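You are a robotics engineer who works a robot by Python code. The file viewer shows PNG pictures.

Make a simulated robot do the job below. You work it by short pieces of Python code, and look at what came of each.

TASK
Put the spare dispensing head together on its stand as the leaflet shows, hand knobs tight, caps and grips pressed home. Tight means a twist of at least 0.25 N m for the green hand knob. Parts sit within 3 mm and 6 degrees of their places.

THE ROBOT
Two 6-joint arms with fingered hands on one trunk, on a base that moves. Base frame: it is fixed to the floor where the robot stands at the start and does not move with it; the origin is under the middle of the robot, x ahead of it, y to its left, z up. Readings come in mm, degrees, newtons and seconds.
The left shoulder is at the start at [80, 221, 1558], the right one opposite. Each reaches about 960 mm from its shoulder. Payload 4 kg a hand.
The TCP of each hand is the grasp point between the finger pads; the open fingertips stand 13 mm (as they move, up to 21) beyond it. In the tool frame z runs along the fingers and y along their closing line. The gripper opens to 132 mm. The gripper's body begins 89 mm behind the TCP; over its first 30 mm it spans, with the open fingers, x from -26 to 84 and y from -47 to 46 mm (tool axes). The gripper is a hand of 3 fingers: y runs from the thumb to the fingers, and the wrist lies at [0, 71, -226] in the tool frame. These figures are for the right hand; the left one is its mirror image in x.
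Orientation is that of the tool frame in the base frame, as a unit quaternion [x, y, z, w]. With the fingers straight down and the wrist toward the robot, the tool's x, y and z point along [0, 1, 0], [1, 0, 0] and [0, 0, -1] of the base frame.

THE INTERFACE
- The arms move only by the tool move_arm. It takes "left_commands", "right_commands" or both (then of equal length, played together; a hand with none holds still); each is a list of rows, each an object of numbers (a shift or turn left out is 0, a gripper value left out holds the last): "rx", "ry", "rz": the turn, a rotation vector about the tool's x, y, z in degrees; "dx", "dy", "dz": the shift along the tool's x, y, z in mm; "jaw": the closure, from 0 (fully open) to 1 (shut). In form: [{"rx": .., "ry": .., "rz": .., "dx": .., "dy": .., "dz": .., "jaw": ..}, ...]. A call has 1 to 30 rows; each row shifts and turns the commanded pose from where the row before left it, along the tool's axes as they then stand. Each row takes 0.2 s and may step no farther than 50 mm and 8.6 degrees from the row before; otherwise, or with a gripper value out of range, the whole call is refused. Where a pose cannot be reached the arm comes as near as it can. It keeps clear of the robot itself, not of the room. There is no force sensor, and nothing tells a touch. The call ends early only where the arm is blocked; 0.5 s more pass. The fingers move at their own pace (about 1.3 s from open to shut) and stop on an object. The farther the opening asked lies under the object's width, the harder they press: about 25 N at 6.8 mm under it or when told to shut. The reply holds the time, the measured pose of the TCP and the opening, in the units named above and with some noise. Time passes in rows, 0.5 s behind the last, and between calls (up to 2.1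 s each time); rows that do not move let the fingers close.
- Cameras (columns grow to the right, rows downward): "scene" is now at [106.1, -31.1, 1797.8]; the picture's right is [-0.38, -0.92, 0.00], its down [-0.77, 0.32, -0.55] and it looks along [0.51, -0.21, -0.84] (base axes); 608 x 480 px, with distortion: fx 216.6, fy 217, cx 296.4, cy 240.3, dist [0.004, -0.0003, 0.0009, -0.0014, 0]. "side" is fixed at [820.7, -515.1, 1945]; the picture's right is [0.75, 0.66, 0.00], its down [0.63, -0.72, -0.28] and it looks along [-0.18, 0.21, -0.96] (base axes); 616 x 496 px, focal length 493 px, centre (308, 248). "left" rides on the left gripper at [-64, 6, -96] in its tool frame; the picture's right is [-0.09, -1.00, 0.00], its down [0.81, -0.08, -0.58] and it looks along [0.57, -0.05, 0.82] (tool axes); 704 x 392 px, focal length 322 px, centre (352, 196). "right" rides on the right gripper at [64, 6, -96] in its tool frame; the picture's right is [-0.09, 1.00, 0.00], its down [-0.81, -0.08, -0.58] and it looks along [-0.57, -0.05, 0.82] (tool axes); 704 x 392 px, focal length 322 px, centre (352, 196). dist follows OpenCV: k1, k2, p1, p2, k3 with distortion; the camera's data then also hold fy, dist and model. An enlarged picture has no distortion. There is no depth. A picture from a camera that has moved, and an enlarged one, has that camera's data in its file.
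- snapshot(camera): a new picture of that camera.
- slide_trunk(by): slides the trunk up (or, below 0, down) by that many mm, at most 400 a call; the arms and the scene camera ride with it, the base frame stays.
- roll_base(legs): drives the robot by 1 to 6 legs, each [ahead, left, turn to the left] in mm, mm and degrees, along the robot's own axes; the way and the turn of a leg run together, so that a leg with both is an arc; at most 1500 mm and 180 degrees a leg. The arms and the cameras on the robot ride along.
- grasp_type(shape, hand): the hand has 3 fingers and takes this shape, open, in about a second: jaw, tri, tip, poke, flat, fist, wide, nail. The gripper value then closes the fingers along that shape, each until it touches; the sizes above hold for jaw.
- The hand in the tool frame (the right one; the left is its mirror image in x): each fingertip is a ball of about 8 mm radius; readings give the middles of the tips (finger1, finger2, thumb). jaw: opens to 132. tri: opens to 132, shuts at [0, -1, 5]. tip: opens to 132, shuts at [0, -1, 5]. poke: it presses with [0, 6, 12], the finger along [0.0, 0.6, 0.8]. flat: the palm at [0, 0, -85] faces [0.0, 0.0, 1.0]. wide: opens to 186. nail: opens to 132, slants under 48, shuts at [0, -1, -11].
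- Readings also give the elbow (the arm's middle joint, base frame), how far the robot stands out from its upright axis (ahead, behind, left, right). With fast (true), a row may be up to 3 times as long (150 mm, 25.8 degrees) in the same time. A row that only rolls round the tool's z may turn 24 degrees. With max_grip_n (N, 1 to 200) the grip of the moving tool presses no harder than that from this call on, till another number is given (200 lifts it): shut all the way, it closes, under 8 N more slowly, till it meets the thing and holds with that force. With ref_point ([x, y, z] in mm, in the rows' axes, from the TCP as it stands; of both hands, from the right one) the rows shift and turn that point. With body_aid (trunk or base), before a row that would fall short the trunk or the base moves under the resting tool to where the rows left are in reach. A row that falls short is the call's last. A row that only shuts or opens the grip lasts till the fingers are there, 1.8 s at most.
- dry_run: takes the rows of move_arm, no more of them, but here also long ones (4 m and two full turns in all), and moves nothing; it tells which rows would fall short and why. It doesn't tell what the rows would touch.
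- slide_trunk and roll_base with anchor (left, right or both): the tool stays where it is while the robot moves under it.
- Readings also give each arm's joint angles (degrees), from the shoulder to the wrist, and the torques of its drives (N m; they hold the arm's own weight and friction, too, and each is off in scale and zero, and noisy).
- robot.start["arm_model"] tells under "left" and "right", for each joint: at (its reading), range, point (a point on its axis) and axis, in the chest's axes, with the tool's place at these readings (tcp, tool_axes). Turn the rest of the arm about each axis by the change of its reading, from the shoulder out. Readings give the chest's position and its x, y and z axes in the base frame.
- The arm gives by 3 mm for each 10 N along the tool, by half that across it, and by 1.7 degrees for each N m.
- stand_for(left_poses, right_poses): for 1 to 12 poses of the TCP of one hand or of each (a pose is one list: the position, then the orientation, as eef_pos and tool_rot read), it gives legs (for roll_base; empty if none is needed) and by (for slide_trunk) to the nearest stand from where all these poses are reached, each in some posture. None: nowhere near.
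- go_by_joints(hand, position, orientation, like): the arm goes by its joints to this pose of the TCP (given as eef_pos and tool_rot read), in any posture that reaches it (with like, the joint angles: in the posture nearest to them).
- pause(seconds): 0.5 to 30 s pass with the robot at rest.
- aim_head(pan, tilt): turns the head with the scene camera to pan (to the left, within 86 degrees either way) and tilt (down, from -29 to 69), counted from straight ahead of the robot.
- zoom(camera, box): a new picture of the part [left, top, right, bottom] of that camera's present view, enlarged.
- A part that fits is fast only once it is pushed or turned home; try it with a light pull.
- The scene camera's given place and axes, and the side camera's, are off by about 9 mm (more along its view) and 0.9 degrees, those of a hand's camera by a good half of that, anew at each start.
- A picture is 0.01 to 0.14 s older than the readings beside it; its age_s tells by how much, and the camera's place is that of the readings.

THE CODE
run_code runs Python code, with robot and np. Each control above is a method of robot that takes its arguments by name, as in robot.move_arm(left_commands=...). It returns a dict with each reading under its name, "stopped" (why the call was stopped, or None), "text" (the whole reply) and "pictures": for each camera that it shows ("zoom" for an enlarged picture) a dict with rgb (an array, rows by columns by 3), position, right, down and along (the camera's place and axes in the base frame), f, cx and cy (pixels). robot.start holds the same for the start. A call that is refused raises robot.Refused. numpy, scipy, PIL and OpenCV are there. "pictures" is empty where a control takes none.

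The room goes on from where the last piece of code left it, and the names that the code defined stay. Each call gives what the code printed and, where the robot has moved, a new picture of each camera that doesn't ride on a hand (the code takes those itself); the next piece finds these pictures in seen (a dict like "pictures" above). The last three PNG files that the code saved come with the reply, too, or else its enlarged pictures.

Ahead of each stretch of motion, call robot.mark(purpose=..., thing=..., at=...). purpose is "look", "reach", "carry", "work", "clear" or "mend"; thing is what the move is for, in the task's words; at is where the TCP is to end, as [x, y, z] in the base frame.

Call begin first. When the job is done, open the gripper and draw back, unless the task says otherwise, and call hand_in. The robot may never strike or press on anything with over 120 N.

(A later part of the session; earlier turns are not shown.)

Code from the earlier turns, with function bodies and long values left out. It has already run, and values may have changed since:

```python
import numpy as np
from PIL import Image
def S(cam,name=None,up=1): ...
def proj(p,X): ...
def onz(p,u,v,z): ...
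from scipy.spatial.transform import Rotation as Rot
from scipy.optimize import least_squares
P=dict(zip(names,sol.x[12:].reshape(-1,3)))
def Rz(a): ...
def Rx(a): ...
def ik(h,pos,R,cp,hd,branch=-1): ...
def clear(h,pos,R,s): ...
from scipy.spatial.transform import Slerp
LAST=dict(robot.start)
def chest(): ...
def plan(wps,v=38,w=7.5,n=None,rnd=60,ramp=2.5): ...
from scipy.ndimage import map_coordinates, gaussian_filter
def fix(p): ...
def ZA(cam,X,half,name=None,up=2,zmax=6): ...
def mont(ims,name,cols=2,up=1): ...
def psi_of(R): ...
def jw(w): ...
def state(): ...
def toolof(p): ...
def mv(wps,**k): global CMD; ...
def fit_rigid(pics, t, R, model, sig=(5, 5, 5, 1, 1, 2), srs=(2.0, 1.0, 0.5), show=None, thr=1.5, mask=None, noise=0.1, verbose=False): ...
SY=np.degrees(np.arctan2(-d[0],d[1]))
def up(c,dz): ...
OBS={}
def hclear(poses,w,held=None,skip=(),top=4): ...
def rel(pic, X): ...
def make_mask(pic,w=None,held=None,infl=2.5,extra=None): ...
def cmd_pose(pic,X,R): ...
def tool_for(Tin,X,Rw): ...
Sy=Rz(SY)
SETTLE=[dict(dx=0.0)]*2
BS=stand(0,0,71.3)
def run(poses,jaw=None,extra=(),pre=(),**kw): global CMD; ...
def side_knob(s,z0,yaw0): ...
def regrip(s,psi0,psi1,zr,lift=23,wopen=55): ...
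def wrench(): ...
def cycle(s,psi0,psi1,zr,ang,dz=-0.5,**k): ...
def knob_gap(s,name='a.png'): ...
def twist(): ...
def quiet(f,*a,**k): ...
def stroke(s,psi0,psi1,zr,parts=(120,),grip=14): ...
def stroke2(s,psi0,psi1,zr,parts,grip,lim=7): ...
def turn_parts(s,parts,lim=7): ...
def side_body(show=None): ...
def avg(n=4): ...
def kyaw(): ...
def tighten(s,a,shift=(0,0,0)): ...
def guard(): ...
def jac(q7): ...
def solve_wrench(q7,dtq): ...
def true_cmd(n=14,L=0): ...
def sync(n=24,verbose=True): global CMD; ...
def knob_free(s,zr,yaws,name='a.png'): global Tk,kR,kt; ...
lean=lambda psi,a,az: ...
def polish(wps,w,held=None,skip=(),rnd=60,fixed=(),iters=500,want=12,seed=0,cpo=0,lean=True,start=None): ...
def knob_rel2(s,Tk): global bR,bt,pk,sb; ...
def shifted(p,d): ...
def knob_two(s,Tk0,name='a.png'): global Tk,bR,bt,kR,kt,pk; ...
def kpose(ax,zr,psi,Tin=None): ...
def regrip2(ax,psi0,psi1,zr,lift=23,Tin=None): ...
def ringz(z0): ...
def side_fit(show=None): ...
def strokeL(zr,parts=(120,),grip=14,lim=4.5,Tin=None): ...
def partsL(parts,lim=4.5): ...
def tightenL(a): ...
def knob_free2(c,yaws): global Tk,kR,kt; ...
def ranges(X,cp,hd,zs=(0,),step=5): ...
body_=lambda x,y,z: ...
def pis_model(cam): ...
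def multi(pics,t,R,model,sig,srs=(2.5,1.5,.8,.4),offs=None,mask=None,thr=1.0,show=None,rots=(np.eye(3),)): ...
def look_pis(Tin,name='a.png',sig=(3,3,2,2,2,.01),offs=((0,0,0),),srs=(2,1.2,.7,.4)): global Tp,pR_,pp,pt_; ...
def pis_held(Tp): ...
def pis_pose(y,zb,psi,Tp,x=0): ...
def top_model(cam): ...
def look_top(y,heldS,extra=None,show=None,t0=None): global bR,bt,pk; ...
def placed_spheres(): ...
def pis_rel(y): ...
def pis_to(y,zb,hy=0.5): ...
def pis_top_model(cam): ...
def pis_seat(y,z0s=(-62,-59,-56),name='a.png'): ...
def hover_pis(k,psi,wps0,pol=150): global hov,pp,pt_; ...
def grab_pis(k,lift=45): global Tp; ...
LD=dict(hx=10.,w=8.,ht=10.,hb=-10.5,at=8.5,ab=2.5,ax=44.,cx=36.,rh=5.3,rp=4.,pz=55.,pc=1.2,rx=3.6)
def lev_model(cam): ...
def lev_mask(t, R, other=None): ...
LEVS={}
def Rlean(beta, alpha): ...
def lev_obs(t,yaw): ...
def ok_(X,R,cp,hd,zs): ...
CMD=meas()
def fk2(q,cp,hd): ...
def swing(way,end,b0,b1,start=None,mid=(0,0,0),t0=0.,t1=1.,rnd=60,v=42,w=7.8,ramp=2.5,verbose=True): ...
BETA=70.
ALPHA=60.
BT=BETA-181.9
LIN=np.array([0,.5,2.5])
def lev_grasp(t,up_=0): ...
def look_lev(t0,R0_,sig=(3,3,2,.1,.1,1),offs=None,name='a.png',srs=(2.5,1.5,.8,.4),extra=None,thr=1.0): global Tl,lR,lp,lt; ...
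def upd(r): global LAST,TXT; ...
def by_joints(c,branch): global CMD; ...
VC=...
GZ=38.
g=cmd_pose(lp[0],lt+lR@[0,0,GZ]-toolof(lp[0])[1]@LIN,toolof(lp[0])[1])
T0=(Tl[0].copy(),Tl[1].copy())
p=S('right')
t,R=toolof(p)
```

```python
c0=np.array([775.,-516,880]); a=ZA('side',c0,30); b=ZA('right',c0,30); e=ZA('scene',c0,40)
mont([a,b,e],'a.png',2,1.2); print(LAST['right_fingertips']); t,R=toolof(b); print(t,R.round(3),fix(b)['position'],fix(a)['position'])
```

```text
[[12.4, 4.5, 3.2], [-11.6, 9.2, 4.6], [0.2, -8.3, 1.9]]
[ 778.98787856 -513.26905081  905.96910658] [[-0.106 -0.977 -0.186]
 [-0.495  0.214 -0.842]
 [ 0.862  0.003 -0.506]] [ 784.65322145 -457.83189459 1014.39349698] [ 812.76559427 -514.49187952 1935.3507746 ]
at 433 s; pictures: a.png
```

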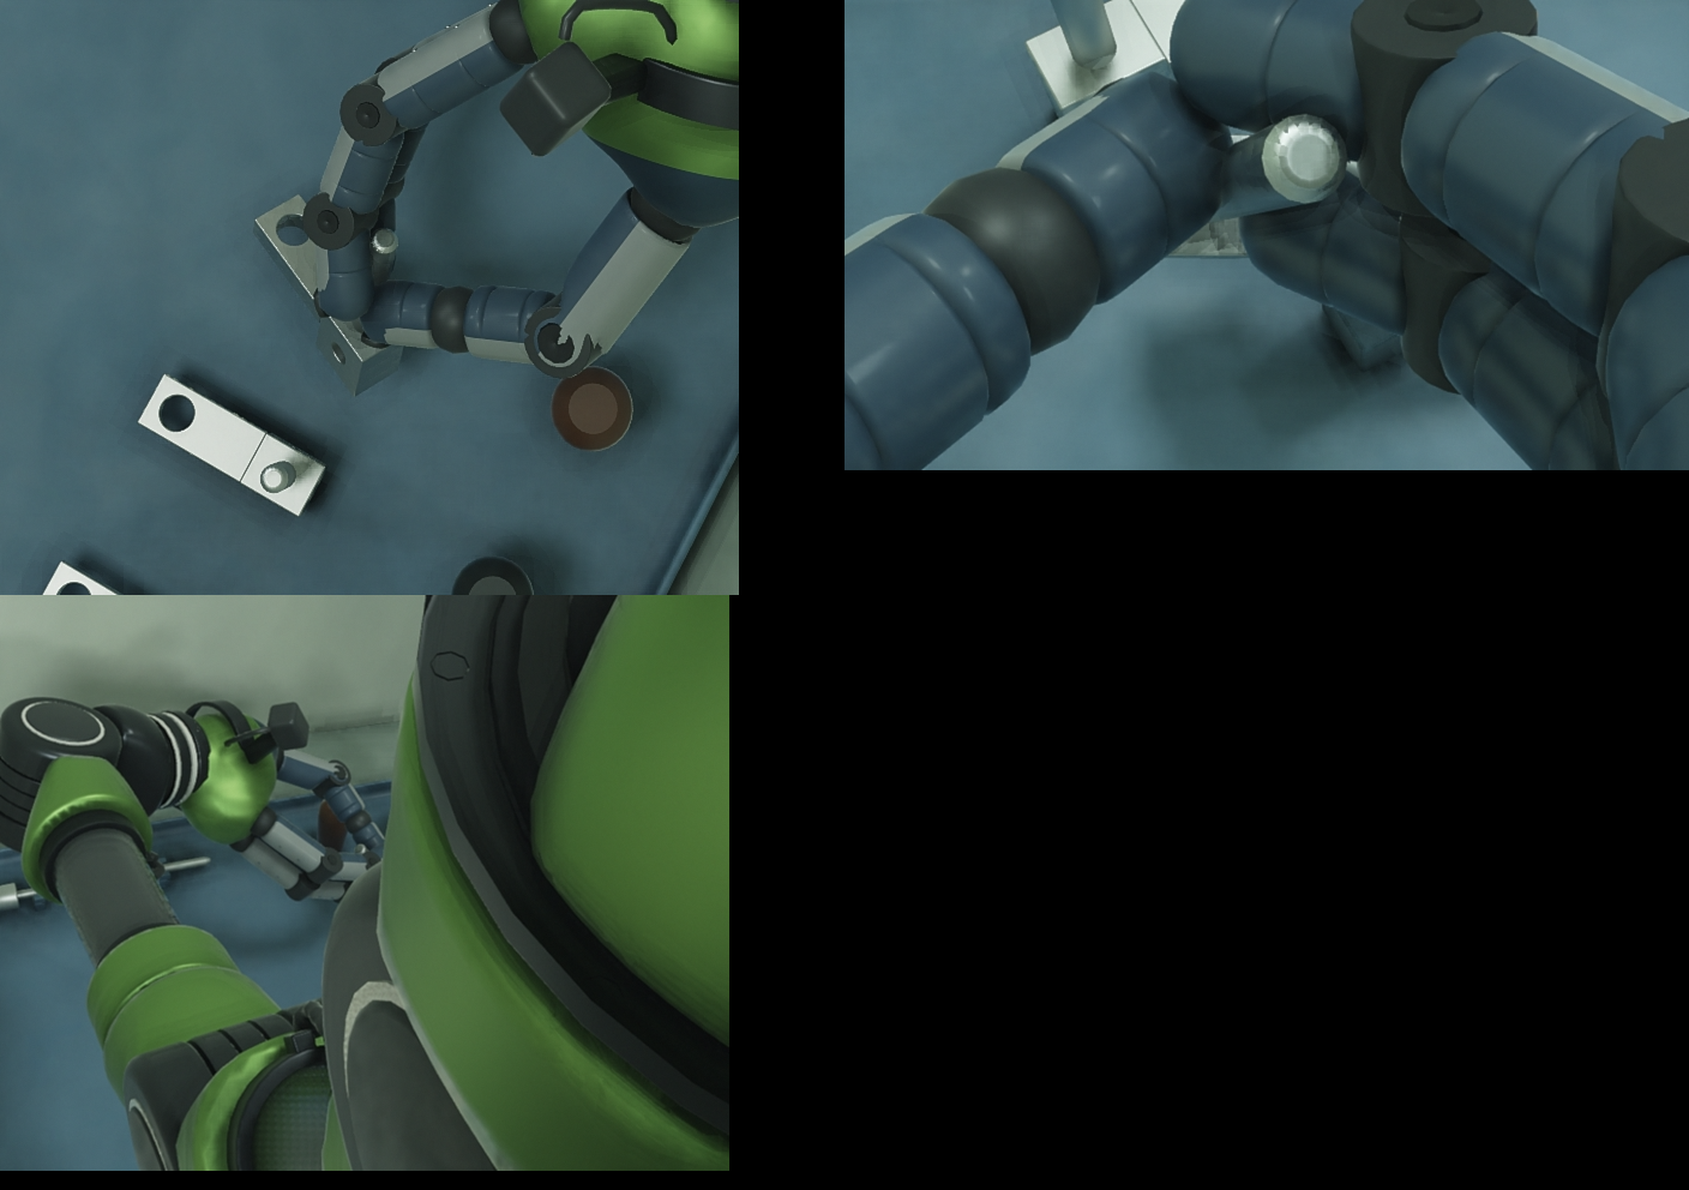

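```python
dsh=np.array([3.0,-2.8,0.]); a2=shifted(a,dsh)
g_=LD; obsS=[((0,0,55.7),(384,240)),((44.85,7.9,8.6),(255,220)),((44.85,-7.9,8.6),(299,195)),((36,0,8.6),(291,229)),((0,7.9,0),(338,352)),((-9.9,7.9,-10.7),(356,394))]
obsH=[((0,0,55.7),(1305-845,155))]
def f_(x):
    R=Rot.from_rotvec(x[3:]).as_matrix(); o=[]
    for L_,pic in((obsS,a2),(obsH,b)):
        for X,uv in L_: o.append(proj(fix(pic),x[:3]+R@np.array(X,float))-np.array(uv)/1.2)
    return np.concatenate(o)
s=least_squares(f_,np.r_[775,-530,875,Rot.from_matrix(Rx(-30)@Rz(170)).as_rotvec()]); print(s.x[:3],s.fun.round(1))
lt=s.x[:3]; lR=Rot.from_rotvec(s.x[3:]).as_matrix(); sh=[]
mk=make_mask(b,w=3,infl=2)
lt,lR,m=fit_rigid([a2,b],lt,lR,lev_model,sig=(1,1,1,2,2,2),srs=(1.2,.8,.5),mask=lev_mask(lt,lR,mk),show=sh,thr=1); print(lt,m,'axis',lR[:,2].round(3),'arm',lR[:,0].round(3),Rot.from_matrix(lR).as_euler('ZXY',degrees=True).round(1))
t,R=toolof(b); Tl=(R.T@(lt-t),R.T@lR); print('in tool',Tl[0].round(1),Tl[1].round(3))
for k,tp in enumerate(LAST['right_fingertips']): q_=Tl[1].T@(np.array(tp)-Tl[0]); print('tip',k,'in lever frame',q_.round(1),'radial',np.hypot(*q_[:2]).round(1))
mont(sh,'a.png',2,1.1)
```

```text
[ 783.5067004  -528.81516717  872.30383504] [ 0.3  0.9 -1.1 -0.5 -1.1 -1.2  1.7  0.1  1.3 -0.1 -0.5  1.7  0.4  0. ]
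[ 783.59131076 -529.14355868  871.3969831 ] (188, 0.098, 0.74) axis [-0.211  0.437  0.874] arm [-0.935  0.172 -0.311] [162.   21.9  19.6]
in tool [-22.4  -8.   30. ] [[-0.254  0.789  0.56 ]
 [ 0.949  0.092  0.302]
 [ 0.186  0.608 -0.772]]
tip 0 in lever frame [-2.  12.3 44. ] radial 12.5
tip 1 in lever frame [ 8.8 -5.3 30.9] radial 10.3
tip 2 in lever frame [-11.3   0.7  34.3] radial 11.3
at 433 s; pictures: a.png
```

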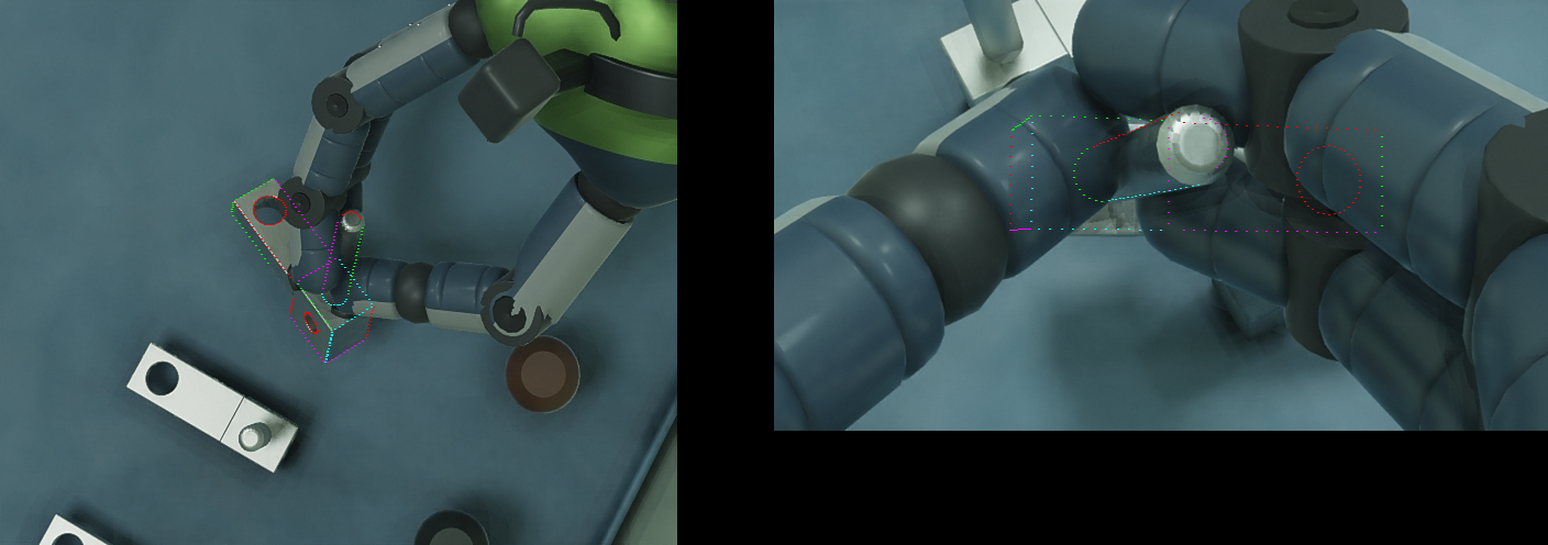

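```python
HOME1=np.array([778.3,-515.0,837.7]); Rh=Rz(192.3)
def obj_path(pic,Tin,X0,R0_,X1,R1,n):
    sl=Slerp([0,1],Rot.from_matrix([R0_,R1])); k=np.arange(n)+.5; sp=np.minimum(1,np.minimum(k,n-k)/1.5); ts=np.cumsum(sp)/sp.sum()
    return [cmd_pose(pic,*tool_for(Tin,X0+(X1-X0)*t,sl(min(t,1)).as_matrix())) for t in ts]
ps=obj_path(b,Tl,lt,lR,HOME1+[0,0,14],Rh,8); cp,hd=chest()
for c in ps[::2]+[ps[-1],up(ps[-1],-14)]: s=ik('right',*c,cp,hd,1); print(round(s['D']),s['q'].round(0),np.round(clear('right',*c,s)))
print(hclear(ps+[up(ps[-1],-14)],4),hclear([up(ps[-1],-14)],30))
robot.mark(purpose='mend',thing='first lever',at=[float(x) for x in ps[-1][0]-[0,0,14]])
run(ps,extra=SETTLE); quiet(sync)
def lev_two(Tin,dsh=None,name='a.png',srs=(2.5,1.5,.8,.5),rots=(np.eye(3),)):
    global lt,lR,Tl,lb
    p=S('right');p['cam']='right';t,R=toolof(p); t0=t+R@Tin[0]; R0_=R@Tin[1]
    lb=ZA('right',t0+R0_@[10,0,20],30); a=ZA('side',t0+R0_@[15,0,0],30); a2=shifted(a,np.array([3.0,-2.8,0.]) if dsh is None else dsh); sh=[]
    mk=make_mask(lb,infl=2); lt,lR,m=multi([a2,lb],t0,R0_,lev_model,(2,2,2,3,3,4),srs=srs,mask=lev_mask(t0,R0_,mk),show=sh,rots=rots,offs=[(0,0,0),(2,0,0),(-2,0,0),(0,2,0),(0,-2,0)])
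    Tl=(R.T@(lt-t),R.T@lR); print('lever',lt.round(1),Rot.from_matrix(lR).as_euler('ZXY',degrees=True).round(1),m,'in tool',Tl[0].round(1)); mont(sh,name,2,1.1)
lev_two(Tl)
```

```text
671 [ 32.  20.  55. 112.  72.  29.] [141.  95.]
642 [ 34.  15.  67. 123.  66.  14.] [153. 103.]
618 [ 37.  12.  74. 136.  62.  -1.] [169. 109.]
603 [ 41.  11.  79. 151.  61. -16.] [189. 112.]
601 [ 41.  10.  79. 154.  61. -19.] [193. 112.]
610 [ 41.  11.  77. 153.  59. -17.] [193. 112.]
[('brown', 11.9), ('tray', 31.8), ('lev2', 32.2), ('black', 56.9)] [('brown', 7.0), ('tray', 29.5), ('lev2', 33.2), ('black', 50.5)]
rows 10 {'D': 671, 'm': -7, 'b': 141, 'w': 95, 'dq': 352, 'q6': -72}
t 435.4 tcp [ 780.6 -512.9  890.4] uv [ 679.9 -640.4  890.4] psi -172.11 zaxis [-0.0502 -0.6294 -0.7754] w 1.0 tips [[12.2, 2.9, 4.7], [-12.1, 7.4, 6.2], [0.2, -8.3, 1.9]] 
 q [41.8, 10.3, 0.0, 79.7, 154.0, 60.8, -18.9] tq [0.77, 17.46, -0.11, 11.04, -0.46, -0.13, -0.16] chest z 1485.2
 off [-0.1  0.2  0.9] [-0.02 -0.08 -0.01]
lever [ 781.4 -515.4  867.4] [-164.8    3.6   -4.4] (121, 0.112, 0.71) in tool [-11.5  -3.7  17.2]
at 435 s; pictures: scene, side, a.png
```

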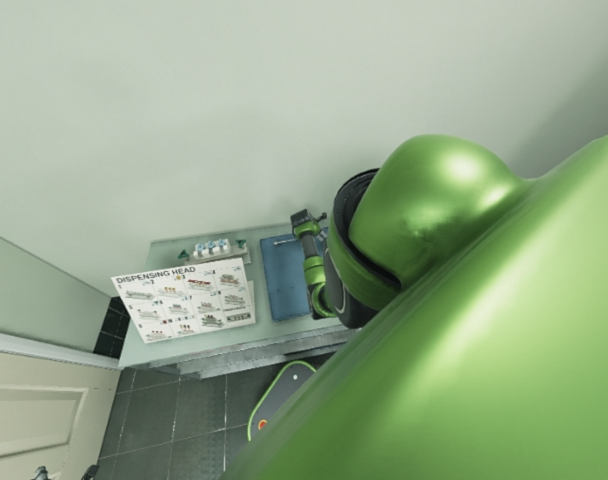

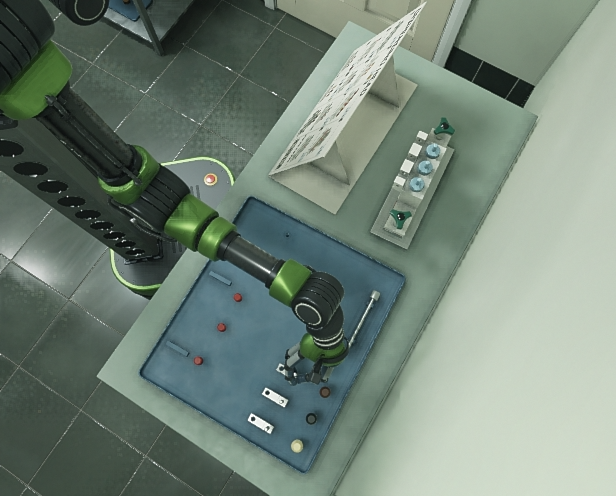

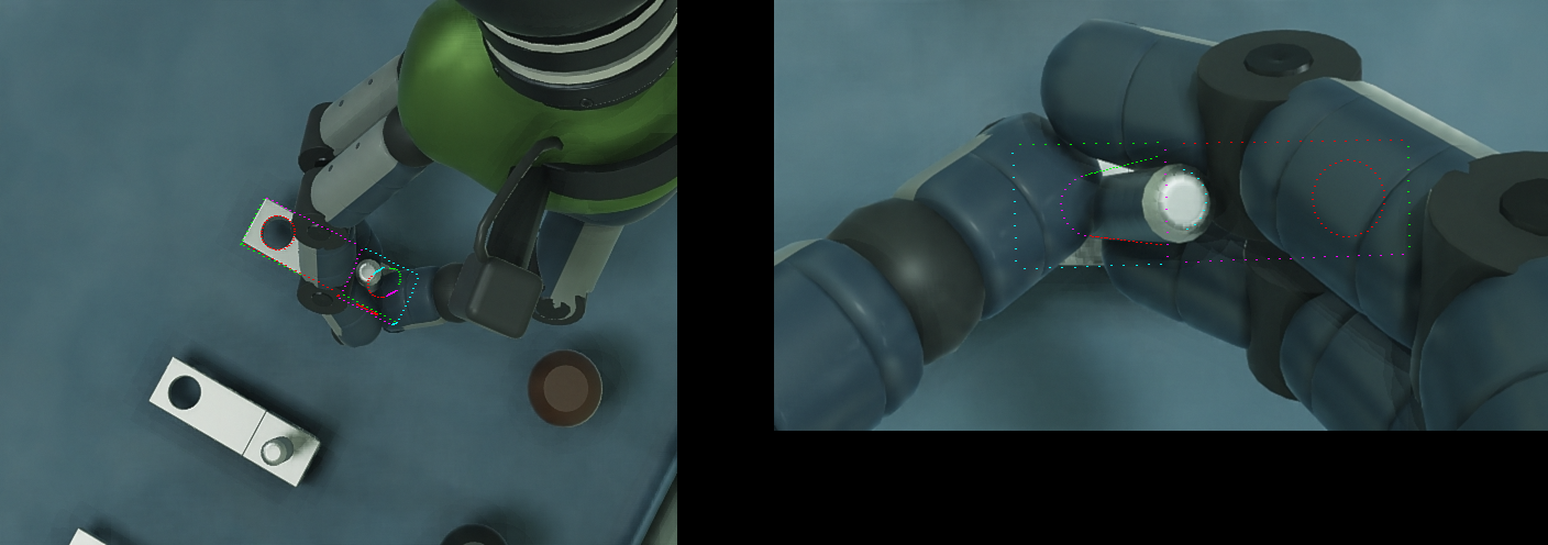

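```python
def top_disc(pic,uv0,r0):
    q=fix(pic); im=gaussian_filter(pic['rgb'].astype(float).mean(2),1); c=np.array(uv0,float); r=r0
    for it in range(4):
        E=[]
        for a_ in np.radians(np.arange(0,360,8)):
            d=np.array([np.cos(a_),np.sin(a_)]); ss=np.arange(r-5,r+5,.25); xy=c+ss[:,None]*d
            pr=map_coordinates(im,[xy[:,1]-.5,xy[:,0]-.5],order=1); g=-np.gradient(pr); i=np.argmax(g)
            if g[i]>1: E.append(xy[i])
        E=np.array(E); s=least_squares(lambda x:np.hypot(*(E-x[:2]).T)-x[2],[*c,r],loss='cauchy',f_scale=.5); c,r=s.x[:2],s.x[2]
    dist=3.95*q['f']/r; dvec=q['along']+q['right']*(c[0]-q['cx'])/q['f']+q['down']*(c[1]-q['cy'])/q['f']; X=q['position']+dvec*dist
    t,R=toolof(pic); print('disc',c.round(1),round(r,2),len(E),'depth',round(dist,1),'X',X.round(1),'tool',(R.T@(X-t)).round(1)); return X
Xa=top_disc(b,((1305-845)/1.2,155/1.2),35); Xb=top_disc(lb,((1178-774)/1.1,202/1.1),32)
a=ZA('side',np.array([765,-514,870.]),20); im=Image.fromarray(a['rgb']).crop((160,120,460,360)).resize((1200,960),Image.LANCZOS); im.save('a.png')
e=ZA('scene',np.array([775,-514,870.]),40,'b.png',1.5)
```

```text
disc [383.7 132.6] 35.84 43 depth 105.6 X [ 772.4 -504.9  920.2] tool [  8.8   8.3 -13.1]
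disc [367.5 189.6] 31.21 45 depth 118.1 X [ 775.4 -514.5  894.1] tool [ 0.4  9.4 -3.7]
at 435 s; pictures: a.png, b.png
```

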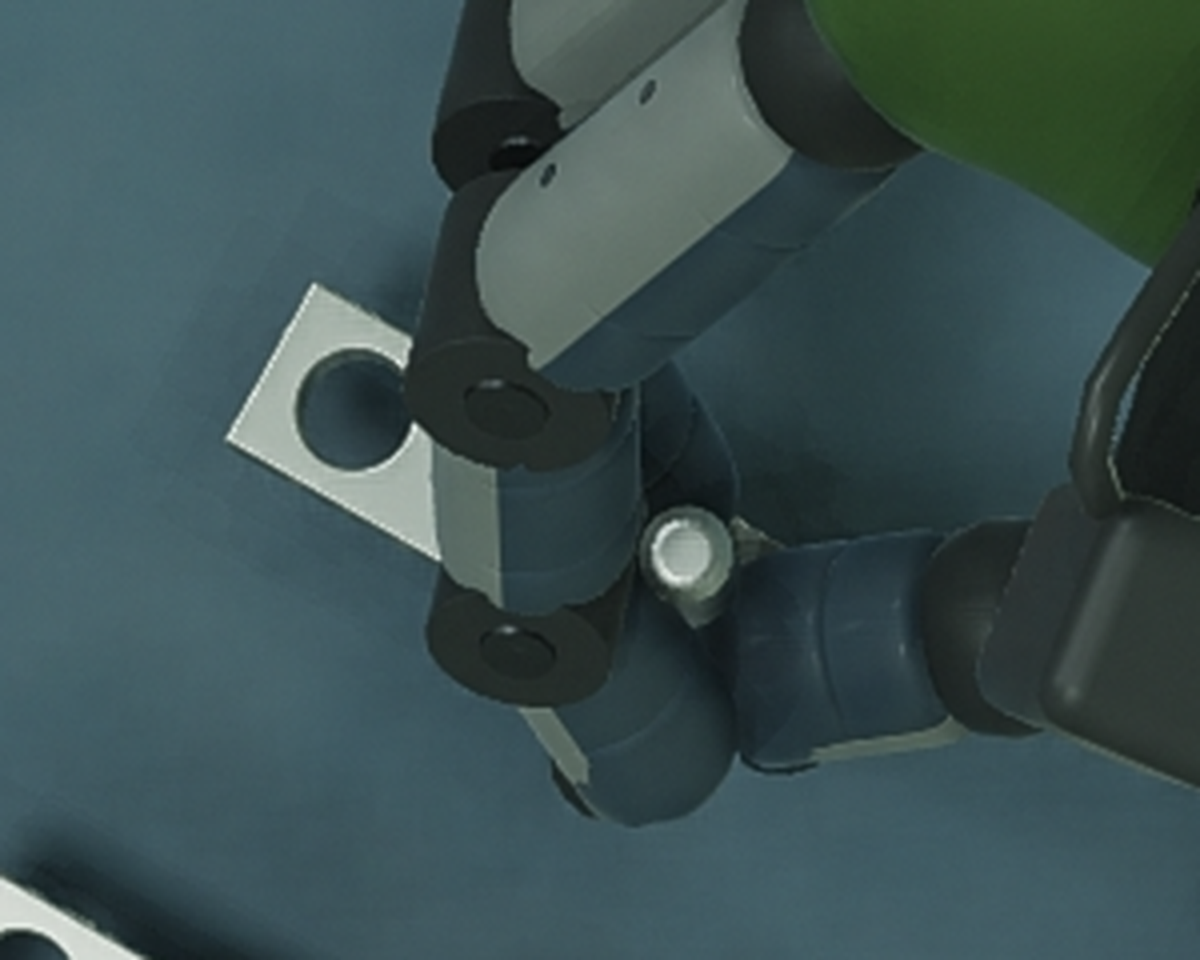

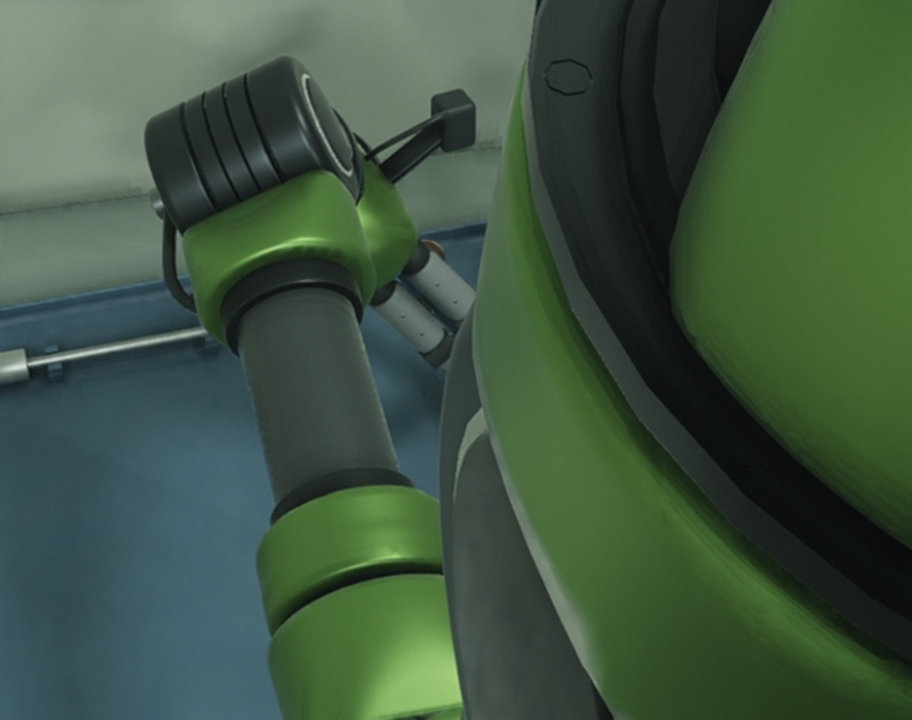

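```python
q=fix(a); U=lambda x,y:np.array([160+x/4,120+y/4])
for nm,uv,z,old in (('hole',U(355,410),846.1,(36,0,8.6)),('c1',U(228,438),846.1,(44.85,7.9,8.6)),('c2',U(316,283),846.1,(44.85,-7.9,8.6)),('top',U(684,551),893,(0,0,55.7))):
    X=onz(q,uv,z); t0,R0_=LEVS['lev1']; print(nm,(R0_.T@(X-t0)).round(1),old)
print(LAST['right_joint torques'])
```

```text
Traceback (most recent call last):
  File "code176", line 3, in <module>
    X=onz(q,uv,z); t0,R0_=LEVS['lev1']; print(nm,(R0_.T@(X-t0)).round(1),old)
TypeError: onz() missing 1 required positional argument: 'z'
at 435 s; pictures: none, as the robot has not moved
```

```python
for nm,uv,z,old in (('hole',U(355,410),846.1,(36,0,8.6)),('c1',U(228,438),846.1,(44.85,7.9,8.6)),('c2',U(316,283),846.1,(44.85,-7.9,8.6)),('top',U(684,551),893,(0,0,55.7))):
    X=onz(q,uv[0],uv[1],z); t0,R0_=LEVS['lev1']; print(nm,(R0_.T@(X-t0)).round(1),old)
print(LAST['right_joint torques'])
```

```text
hole [34.5  2.2  8.7] (36, 0, 8.6)
c1 [43.3  9.8  8.7] (44.85, 7.9, 8.6)
c2 [43.1 -5.7  8.7] (44.85, -7.9, 8.6)
top [ 1.1 -0.8 55.6] (0, 0, 55.7)
[0.77, 17.46, -0.11, 11.04, -0.46, -0.13, -0.16]
at 435 s; pictures: none, as the robot has not moved
```

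```python
upd(robot.move_arm(right_commands=[dict(jaw=jw(14)),dict(jaw=jw(32)),dict(dx=0.0)])); quiet(sync,40); state()
sh=look_lev(HOME1+[1.5,-2,0],Rz(193),sig=(3,3,2,.5,.5,5),offs=[(x,y,0) for x in(-3,0,3) for y in(-3,0,3)])
```

```text
t 437.4 tcp [ 780.5 -512.9  890.9] uv [ 679.8 -640.4  890.9] psi -172.32 zaxis [-0.0507 -0.628  -0.7766] w 31.7 tips [[11.2, 23.8, 5.3], [-11.5, 24.2, 5.3], [-0.2, -24.3, 4.0]] 
 q [41.8, 10.3, 0.0, 79.7, 153.9, 60.9, -18.8] tq [0.2, 16.5, -0.09, 10.29, -0.44, -0.15, -0.08] chest z 1485.2
lever [ 783.24 -517.9   837.91] [-156.62   -0.48    1.85] (252, 0.079, 0.78) grip point in tool [-4.17 -1.2  13.06]
at 437 s; pictures: scene, side, a.png
```

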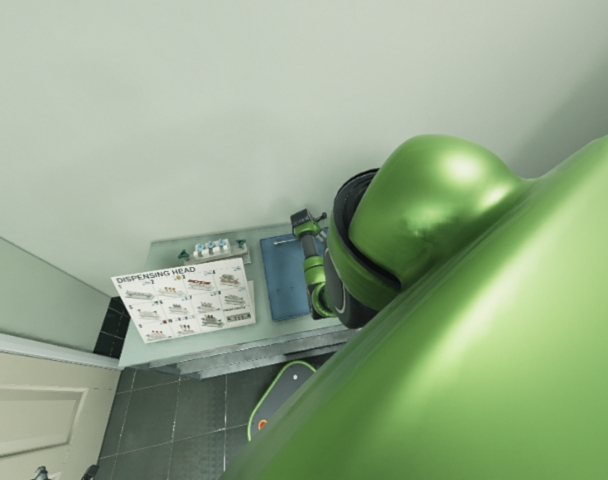

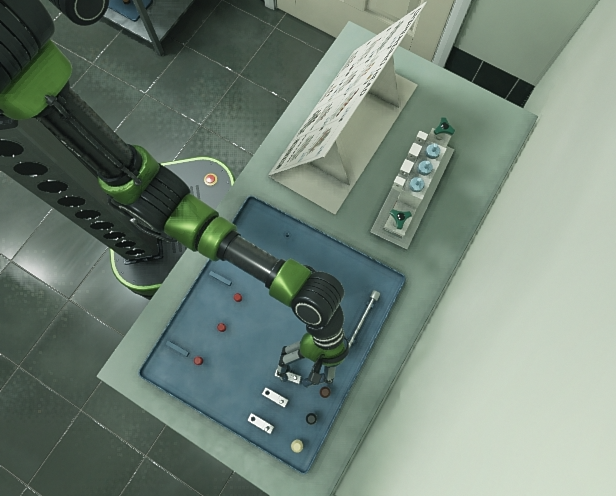

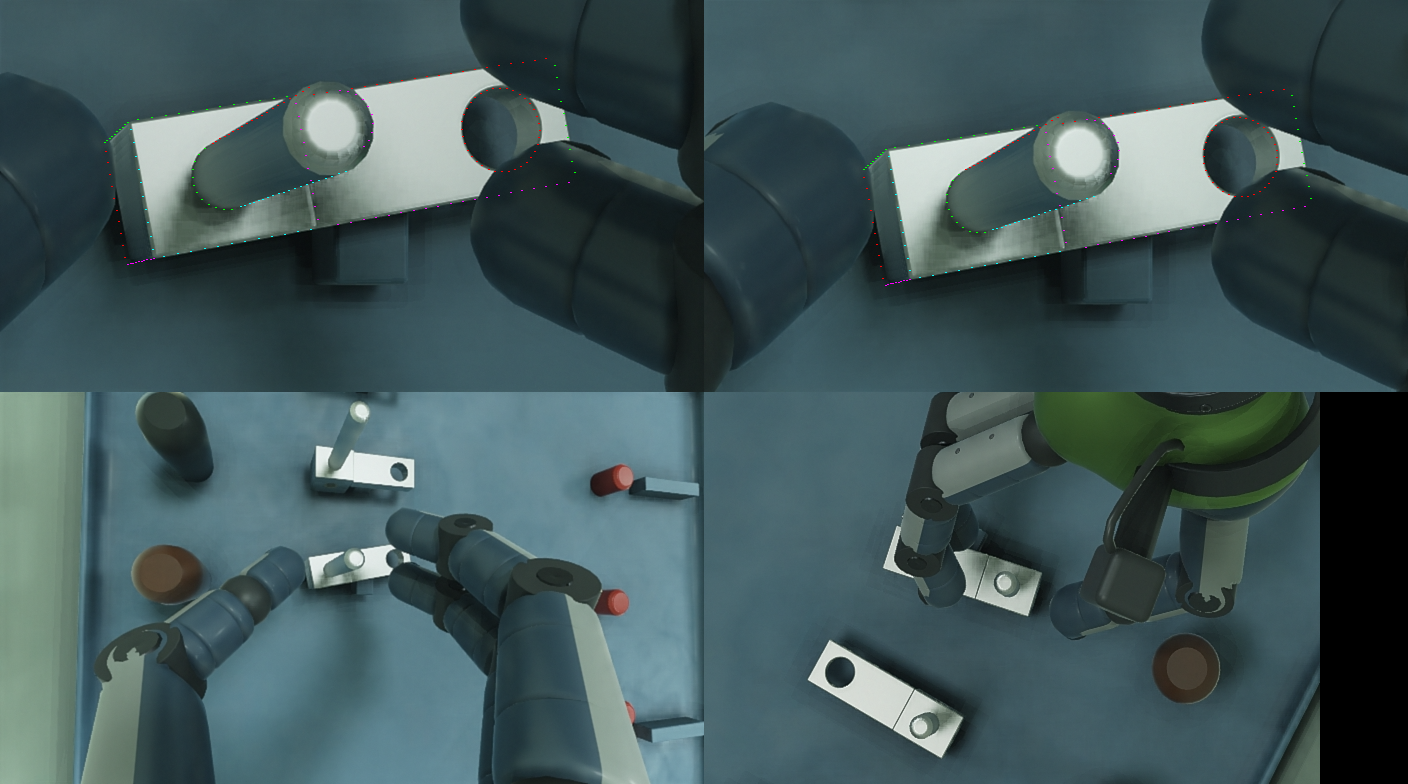

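```python
GX=30.5; GH=8.7
RA=np.array([[1.,0,0],[0,-1,0],[0,0,-1]])   # tool axes in the lever frame: x along the arm, fingers on the lever's -y side
def levA(t,R,up_=0,gx=None): return (t+R@[GX if gx is None else gx,0,GH+up_],R@RA)
print(psi_of(levA(LEVS['lev2'][0],Rz(192.4))[1]),psi_of(levA(BS,Sy)[1]))
for gx in (30.5,31.5):
  for dz in (0,3,5,7,10):
    c=levA(body_(-36,0,11.1),Sy,dz,gx); OBS['tmp']=lev_obs(body_(-36,44,11.1),SY)
    print(gx,dz,hclear([c],13,top=4),hclear([c],22,top=4))
del OBS['tmp']
cp,hd=chest()
for k in LEVS:
    for z in (0,65): c=levA(LEVS[k][0],Rz(192.4),z); s=ik('right',*c,cp,hd,-1); print(k,z,round(s['D']),s['q'].round(0),hclear([c],30,skip=(k,),top=2))
for y in (44,0,-44):
    for z in (5,30,60): c=levA(body_(-36,y,11.1),Sy,z); s=ik('right',*c,cp,hd,-1); print(y,z,round(s['D']),s['q'].round(0),np.round(clear('right',*c,s)))
```

```text
92.42000000000002 -85.7893565574166
30.5 0 [('pM', -7.7), ('body', -2.7), ('pR', -1.7), ('pL', 0.6)] [('pR', -4.3), ('pM', -3.9), ('body', -2.7), ('pL', -1.8)]
30.5 3 [('pM', -4.7), ('body', -2.1), ('pR', -0.5), ('pL', 2.3)] [('pM', -2.7), ('pR', -2.5), ('body', -2.1), ('pL', 0.4)]
30.5 5 [('pM', -2.7), ('body', -2.0), ('pR', 0.6), ('pL', 3.7)] [('pR', -2.5), ('body', -2.0), ('pM', -1.3), ('pL', 2.0)]
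30.5 7 [('body', -1.5), ('pM', -0.7), ('pR', 1.3), ('pL', 5.2)] [('pR', -2.2), ('body', -1.5), ('pM', 0.4), ('pL', 3.2)]
30.5 10 [('body', -1.1), ('pR', 1.9), ('pM', 2.0), ('pL', 7.6)] [('body', -1.1), ('pR', -1.0), ('pM', 3.1), ('pL', 4.8)]
31.5 0 [('pM', -7.5), ('body', -1.7), ('pR', -1.2), ('pL', 0.3)] [('pM', -3.9), ('pR', -3.7), ('pL', -2.1), ('body', -1.7)]
31.5 3 [('pM', -4.7), ('body', -1.1), ('pR', -0.1), ('pL', 2.1)] [('pM', -2.4), ('pR', -1.9), ('body', -1.1), ('pL', 0.1)]
31.5 5 [('pM', -2.7), ('body', -1.0), ('pR', 1.0), ('pL', 3.5)] [('pR', -1.9), ('pM', -1.0), ('body', -1.0), ('pL', 1.8)]
31.5 7 [('pM', -0.7), ('body', -0.5), ('pR', 1.7), ('pL', 5.0)] [('pR', -1.7), ('body', -0.5), ('pM', 0.6), ('pL', 2.9)]
31.5 10 [('body', -0.2), ('pM', 1.7), ('pR', 2.3), ('pL', 7.4)] [('pR', -0.6), ('body', -0.2), ('pM', 3.2), ('pL', 4.6)]
lev1 0 608 [ 49.  10.  77. -40. -82. -96.] [('tray', 5.1), ('lev2', 14.6)]
lev1 65 566 [  49.   10.   89.  -39.  -91. -103.] [('lev2', 37.3), ('tray', 70.1)]
lev2 0 618 [  56.   13.   74.  -39.  -77. -101.] [('tray', 5.1), ('lev3', 14.4)]
lev2 65 577 [  56.   12.   86.  -38.  -86. -108.] [('lev3', 36.9), ('tray', 70.1)]
lev3 0 634 [  63.   16.   69.  -38.  -71. -106.] [('tray', 5.1), ('lev2', 6.6)]
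lev3 65 593 [  63.   15.   82.  -37.  -80. -113.] [('lev2', 28.0), ('tray', 70.1)]
44 5 672 [  5.  38.  55.  35. -72. 118.] [42. 92.]
44 30 662 [  5.  38.  59.  34. -76. 121.] [50. 92.]
44 60 651 [  5.  39.  63.  33. -80. 123.] [60. 92.]
0 5 652 [  8.  34.  63.  35. -77. 117.] [40. 89.]
0 30 641 [  8.  34.  67.  35. -80. 119.] [47. 89.]
0 60 629 [  8.  35.  71.  34. -84. 122.] [56. 89.]
-44 5 634 [ 12.  30.  69.  36. -81. 115.] [51. 85.]
-44 30 623 [ 12.  30.  73.  36. -85. 118.] [56. 85.]
-44 60 611 [ 12.  31.  76.  36. -88. 120.] [63. 85.]
at 437 s; pictures: none, as the robot has not moved
```

```python
RA=np.array([[1.,0,0],[0,-1,0],[0,0,-1]]); RA=Rx(-2.5)@RA; print('tool y',RA[:,1].round(3),'tool z',RA[:,2].round(3))
GX=30.3; AIN=np.array([0,-0.3,3.7]); AZ=4.95
def levA(t,R,up_=0): M=R@RA; return (t+R@[GX,0,AZ+up_]-M@AIN,M)
L1p=LEVS['lev1'][0]+[2.5,-1,0]+Rz(192.4)@[-2,0.5,0]
OBS['lev1']=lev_obs(L1p,203); hov=levA(L1p,Rz(194),62)
mid=(CMD[0]+[-4,0,32],Rot.from_rotvec(Rot.from_matrix(hov[1]@CMD[1].T).as_rotvec()*.15).as_matrix()@CMD[1])
ps=plan([CMD,mid,hov],38,7.8,None,30,2); cp,hd=chest(); print(len(ps),hclear(ps,32))
for c in ps[::3]+[ps[-1]]: s=ik('right',*c,cp,hd,1); print(round(s['D']),s['q'].round(0))
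```

```text
tool y [ 0.    -0.999  0.044] tool z [ 0.    -0.044 -0.999]
16 [('lev1', 9.2), ('brown', 19.5), ('lev2', 27.0), ('tray', 47.5)]
599 [ 41.  11.  80. 153.  62. -17.]
586 [ 42.  12.  84. 149.  69.   2.]
587 [ 44.  13.  83. 144.  73.  23.]
584 [ 46.  13.  84. 142.  79.  43.]
577 [ 49.  12.  86. 142.  85.  62.]
570 [ 50.  10.  88. 144.  89.  75.]
570 [ 50.  10.  88. 144.  89.  75.]
at 437 s; pictures: none, as the robot has not moved
```

```python
run(ps,extra=SETTLE); quiet(sync,40)
sh=look_lev(np.array([781,-515,837.7]),Rz(203),sig=(3,3,2,.15,.15,3),offs=[(x,y,0) for x in(-3,0,3) for y in(-3,0,3)]); L1m=(lt.copy(),lR.copy()); lpk=lp
g2=ZA('right',LEVS['lev2'][0]+[-12,-3,5],24); t2,R2,m=multi([g2],LEVS['lev2'][0]+[2,0,0],Rz(192.4),lev_model,(3,3,2,.15,.15,1),mask=lev_mask(LEVS['lev2'][0],Rz(192.4),make_mask(g2)),offs=[(x,y,0) for x in(-3,0,3) for y in(-3,0,3)]); print('lev2 offset',(t2-LEVS['lev2'][0]).round(2),m)
home=LEVS['lev1'][0]+t2-LEVS['lev2'][0]; print('lever vs home',(Rz(192.4).T@(lt-home)).round(1))
```

```text
rows 18 {'D': 599, 'm': -6, 'b': 193, 'w': 108, 'dq': 353, 'q6': -89}
t 441.1 tcp [ 750.9 -520.1  907.6] uv [ 649.4 -642.4  907.6] psi 93.92 zaxis [-0.015   0.0405 -0.9991] w 31.8 tips [[11.2, 23.8, 5.3], [-11.5, 24.2, 5.3], [-0.2, -24.3, 4.0]] 
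 q [50.7, 10.4, 0.0, 88.0, 143.6, 89.1, 74.5] tq [-0.35, 16.82, -0.1, 9.89, -0.48, 0.08, -0.02] chest z 1485.2
 off [ 0.5  0.  -0.5] [-0.11  0.26 -0.09]
lever [ 778.2  -518.57  836.64] [-156.61   -0.25   -1.15] (239, 0.034, 0.91) grip point in tool [-27.71  -6.2   31.06]
lev2 offset [ 0.6  -1.59 -2.08] (119, 0.04, 0.91)
lever vs home [-1.2  5.5  1.3]
at 441 s; pictures: scene, side, a.png
```

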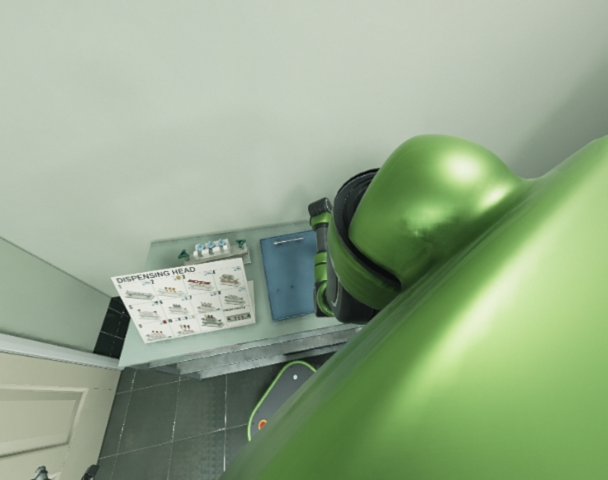

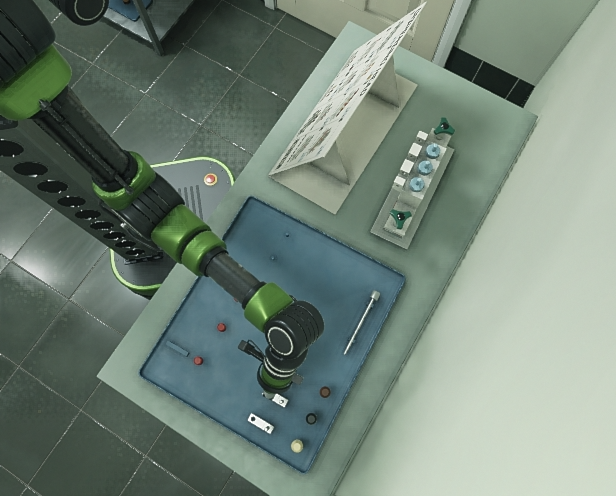

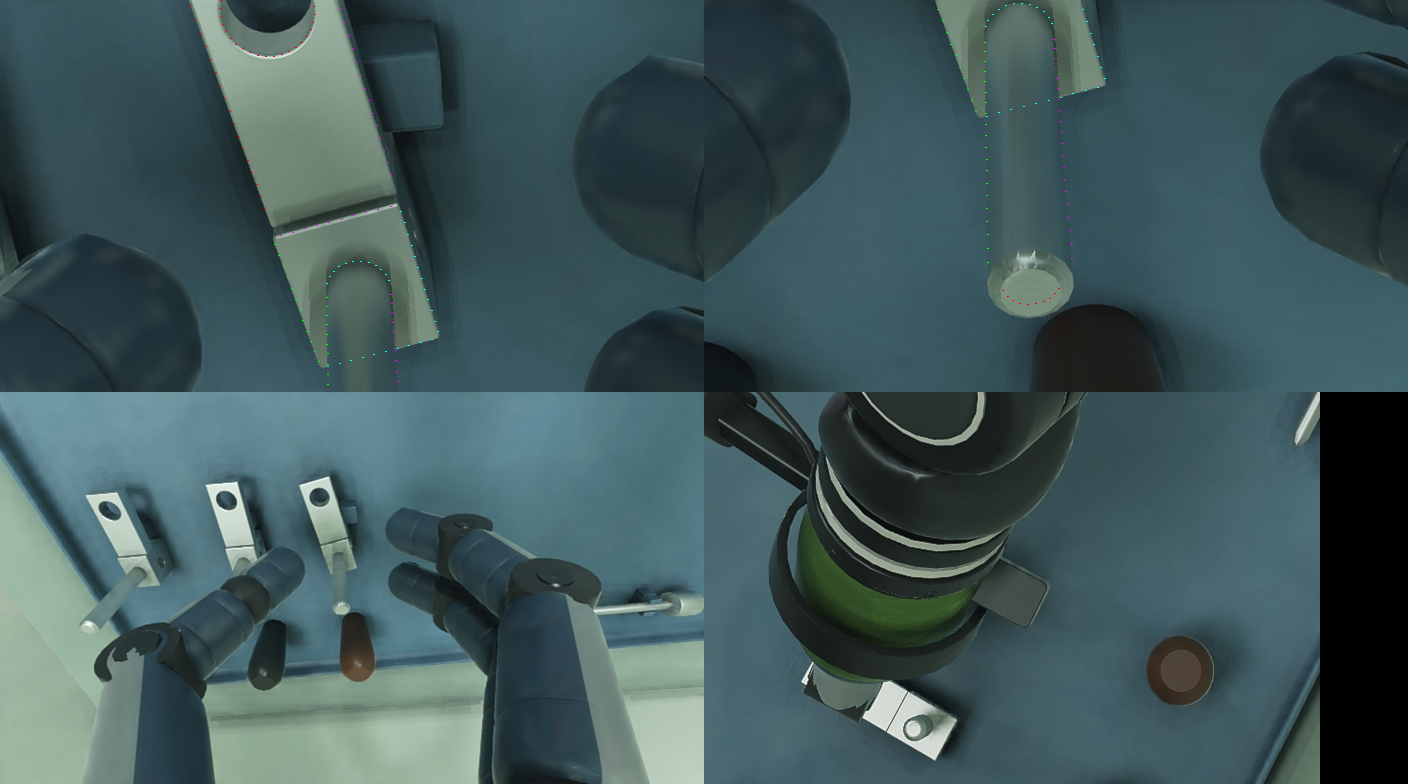

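```python
lt,lR=L1m; q=fix(lpk[0]); zt=lt[2]+1.3
blk=np.array([onz(q,u,v,zt) for u,v in ((438,52),(441,127),(385,131),(362,57))]); print(((blk-lt)@Rz(203.4)).round(1), ((blk-home)@Rz(192.4)).round(1))
for yaw in (180,184,188,192):
    R=Rz(yaw); B_=(blk-lt)@R; f2=np.array([GX-12,-15.3,4.5+.7]); e0,e1=B_[0],B_[1]; u=np.clip((f2-e0)@(e1-e0)/((e1-e0)@(e1-e0)),0,1); 
    print(yaw,B_[:2].round(1).tolist(),'finger2 to block edge',round(np.linalg.norm(f2-e0-u*(e1-e0)),1))
print(Rot.from_matrix(R2).as_euler('ZXY',degrees=True).round(2))
```

```text
[[ 22.9 -16.8   1.3]
 [ 13.6 -14.8   1.3]
 [ 15.   -8.1   1.3]
 [ 24.8  -8.    1.3]] [[24.6 -6.7  2.6]
 [15.  -6.5  2.6]
 [15.1  0.4  2.6]
 [24.8  2.4  2.6]]
180 [[27.7, -6.4, 1.3], [18.3, -8.2, 1.3]] finger2 to block edge 8.1
184 [[27.2, -8.3, 1.3], [17.7, -9.5, 1.3]] finger2 to block edge 7.0
188 [[26.6, -10.2, 1.3], [17.0, -10.7, 1.3]] finger2 to block edge 6.1
192 [[25.8, -12.0, 1.3], [16.2, -11.8, 1.3]] finger2 to block edge 5.2
[-167.62   -0.17   -0.  ]
at 441 s; pictures: none, as the robot has not moved
```

```python
Lt=lt+Rz(183)@[0,-1.0,0]; g=cmd_pose(lpk[0],*levA(Lt,Rz(183))); print((g[0]-CMD[0]).round(1))
OBS['lev1']=lev_obs(rel(lpk[0],lt),203.4); ps=plan([CMD,g],22,7.5,None,60,2); print(hclear(ps[2:],64),hclear(ps[:3],45))
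run(ps,jaw=jw(64),extra=SETTLE); quiet(sync)
sh=look_lev(lt,lR,sig=(2,2,2,.5,.5,2),offs=[(0,0,0),(1.5,0,0),(0,1.5,0),(0,-1.5,0)])
def tips_lev(): 
    for k,tp in enumerate(LAST['right_fingertips']): print(' tip',k,(Tl[1].T@(np.array(tp)-Tl[0])).round(1),end='')
    print(' w',LAST['right_width'])
tips_lev()
```

```text
[ -2.8   1.6 -60.9]
[('lev2', 1.5), ('tray', 5.2), ('lev1', 8.7), ('lev3', 53.8)] [('lev1', 9.0), ('lev2', 17.1), ('tray', 26.0), ('lev3', 54.3)]
rows 7 {'D': 614, 'm': 26, 'b': 227, 'w': 142, 'dq': 5, 'q6': -89}
t 442.6 tcp [ 749.  -518.7  846.1] uv [ 647.8 -640.7  846.1] psi 83.12 zaxis [ 8.000e-04  4.600e-02 -9.989e-01] w 63.6 tips [[12.0, 40.2, 4.5], [-11.4, 39.5, 5.2], [-0.2, -40.4, 3.7]] 
 q [50.4, 12.1, 0.0, 75.7, 142.6, 86.9, 90.1] tq [-0.01, 17.33, -0.09, 9.31, -0.46, 0.06, 0.02] chest z 1485.2
 off [ 1.6  0.  -1. ] [-0.15  0.26  0.09]
lever [ 777.72 -519.9   835.63] [-1.5642e+02 -5.0000e-02 -1.1000e-01] (254, 0.044, 0.95) grip point in tool [-30.33   0.48 -28.47]
 tip 0 [ 25.2 -53.3   6.7] tip 1 [  3.5 -44.5   6. ] tip 2 [42.  26.4  4. ] w 63.6
at 443 s; pictures: scene, side, a.png
```

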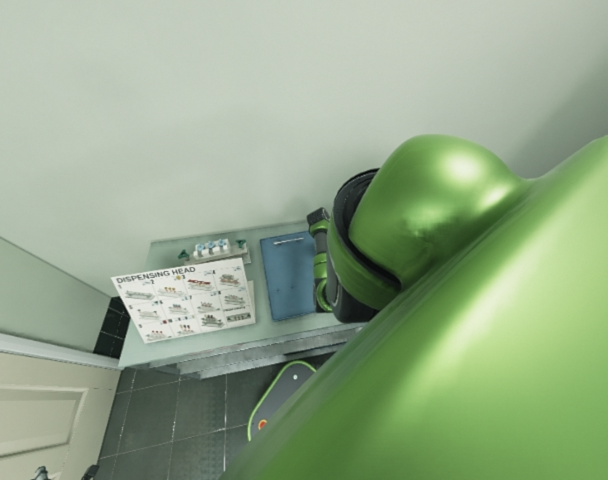

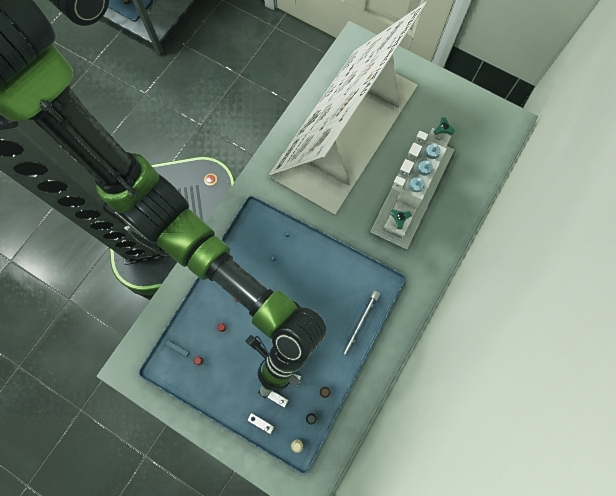

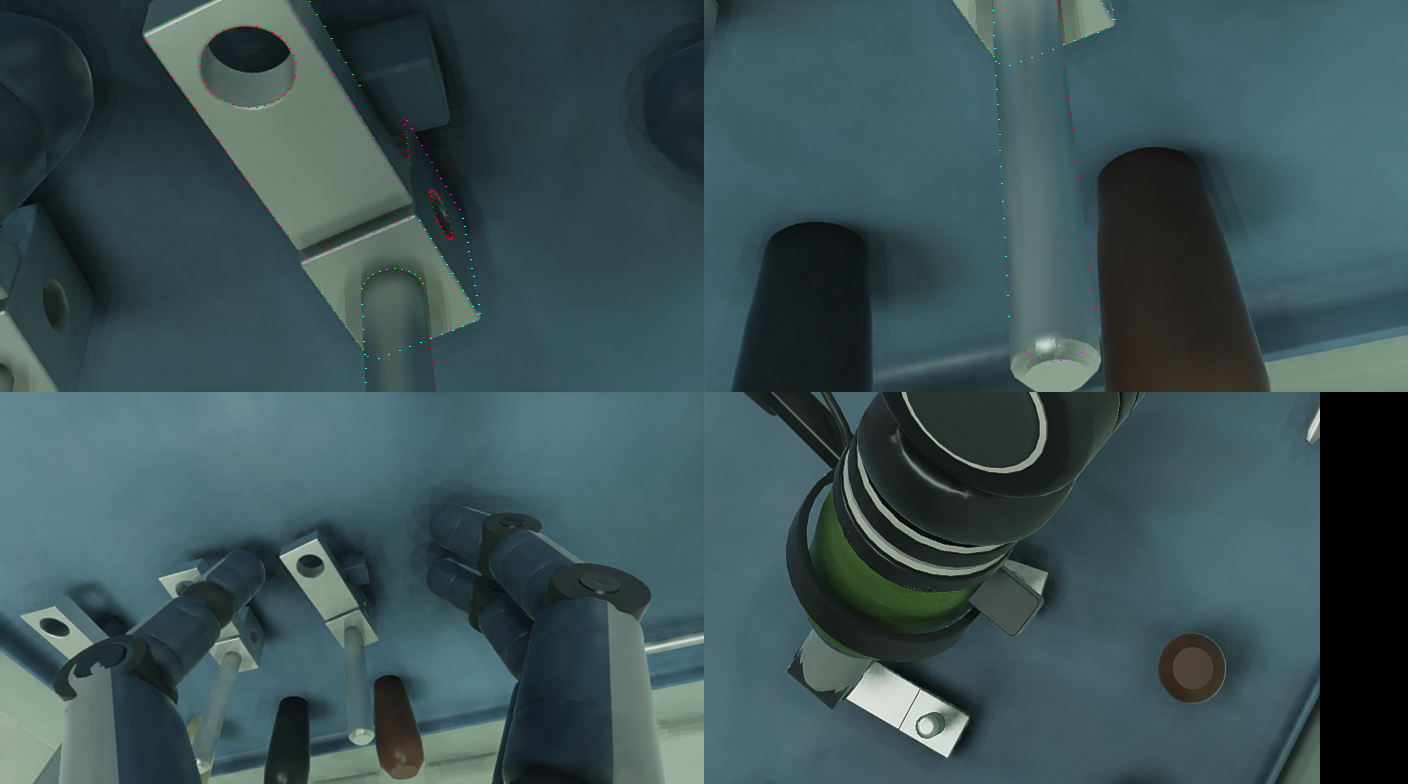

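```python
upd(robot.move_arm(right_commands=[dict(jaw=jw(w_),dx=0.0) for w_ in (54,47,40,34,28,22)],max_grip_n=14))
sh=look_lev(lt,Rz(188),sig=(3,3,2,1,1,6),offs=[(0,0,0),(0,2,0),(0,-2,0)],name='b.png'); tips_lev()
```

```text
lever [ 775.82 -520.29  836.27] [-1.7953e+02 -6.0000e-02 -3.6000e-01] (183, 0.032, 0.97) grip point in tool [-28.67   0.17 -29.02]
 tip 0 [ 42.  -18.8   3.7] tip 1 [ 17.2 -18.3   3.7] tip 2 [27.7 20.1  3. ] w 19.8
at 446 s; pictures: scene, side, b.png
```

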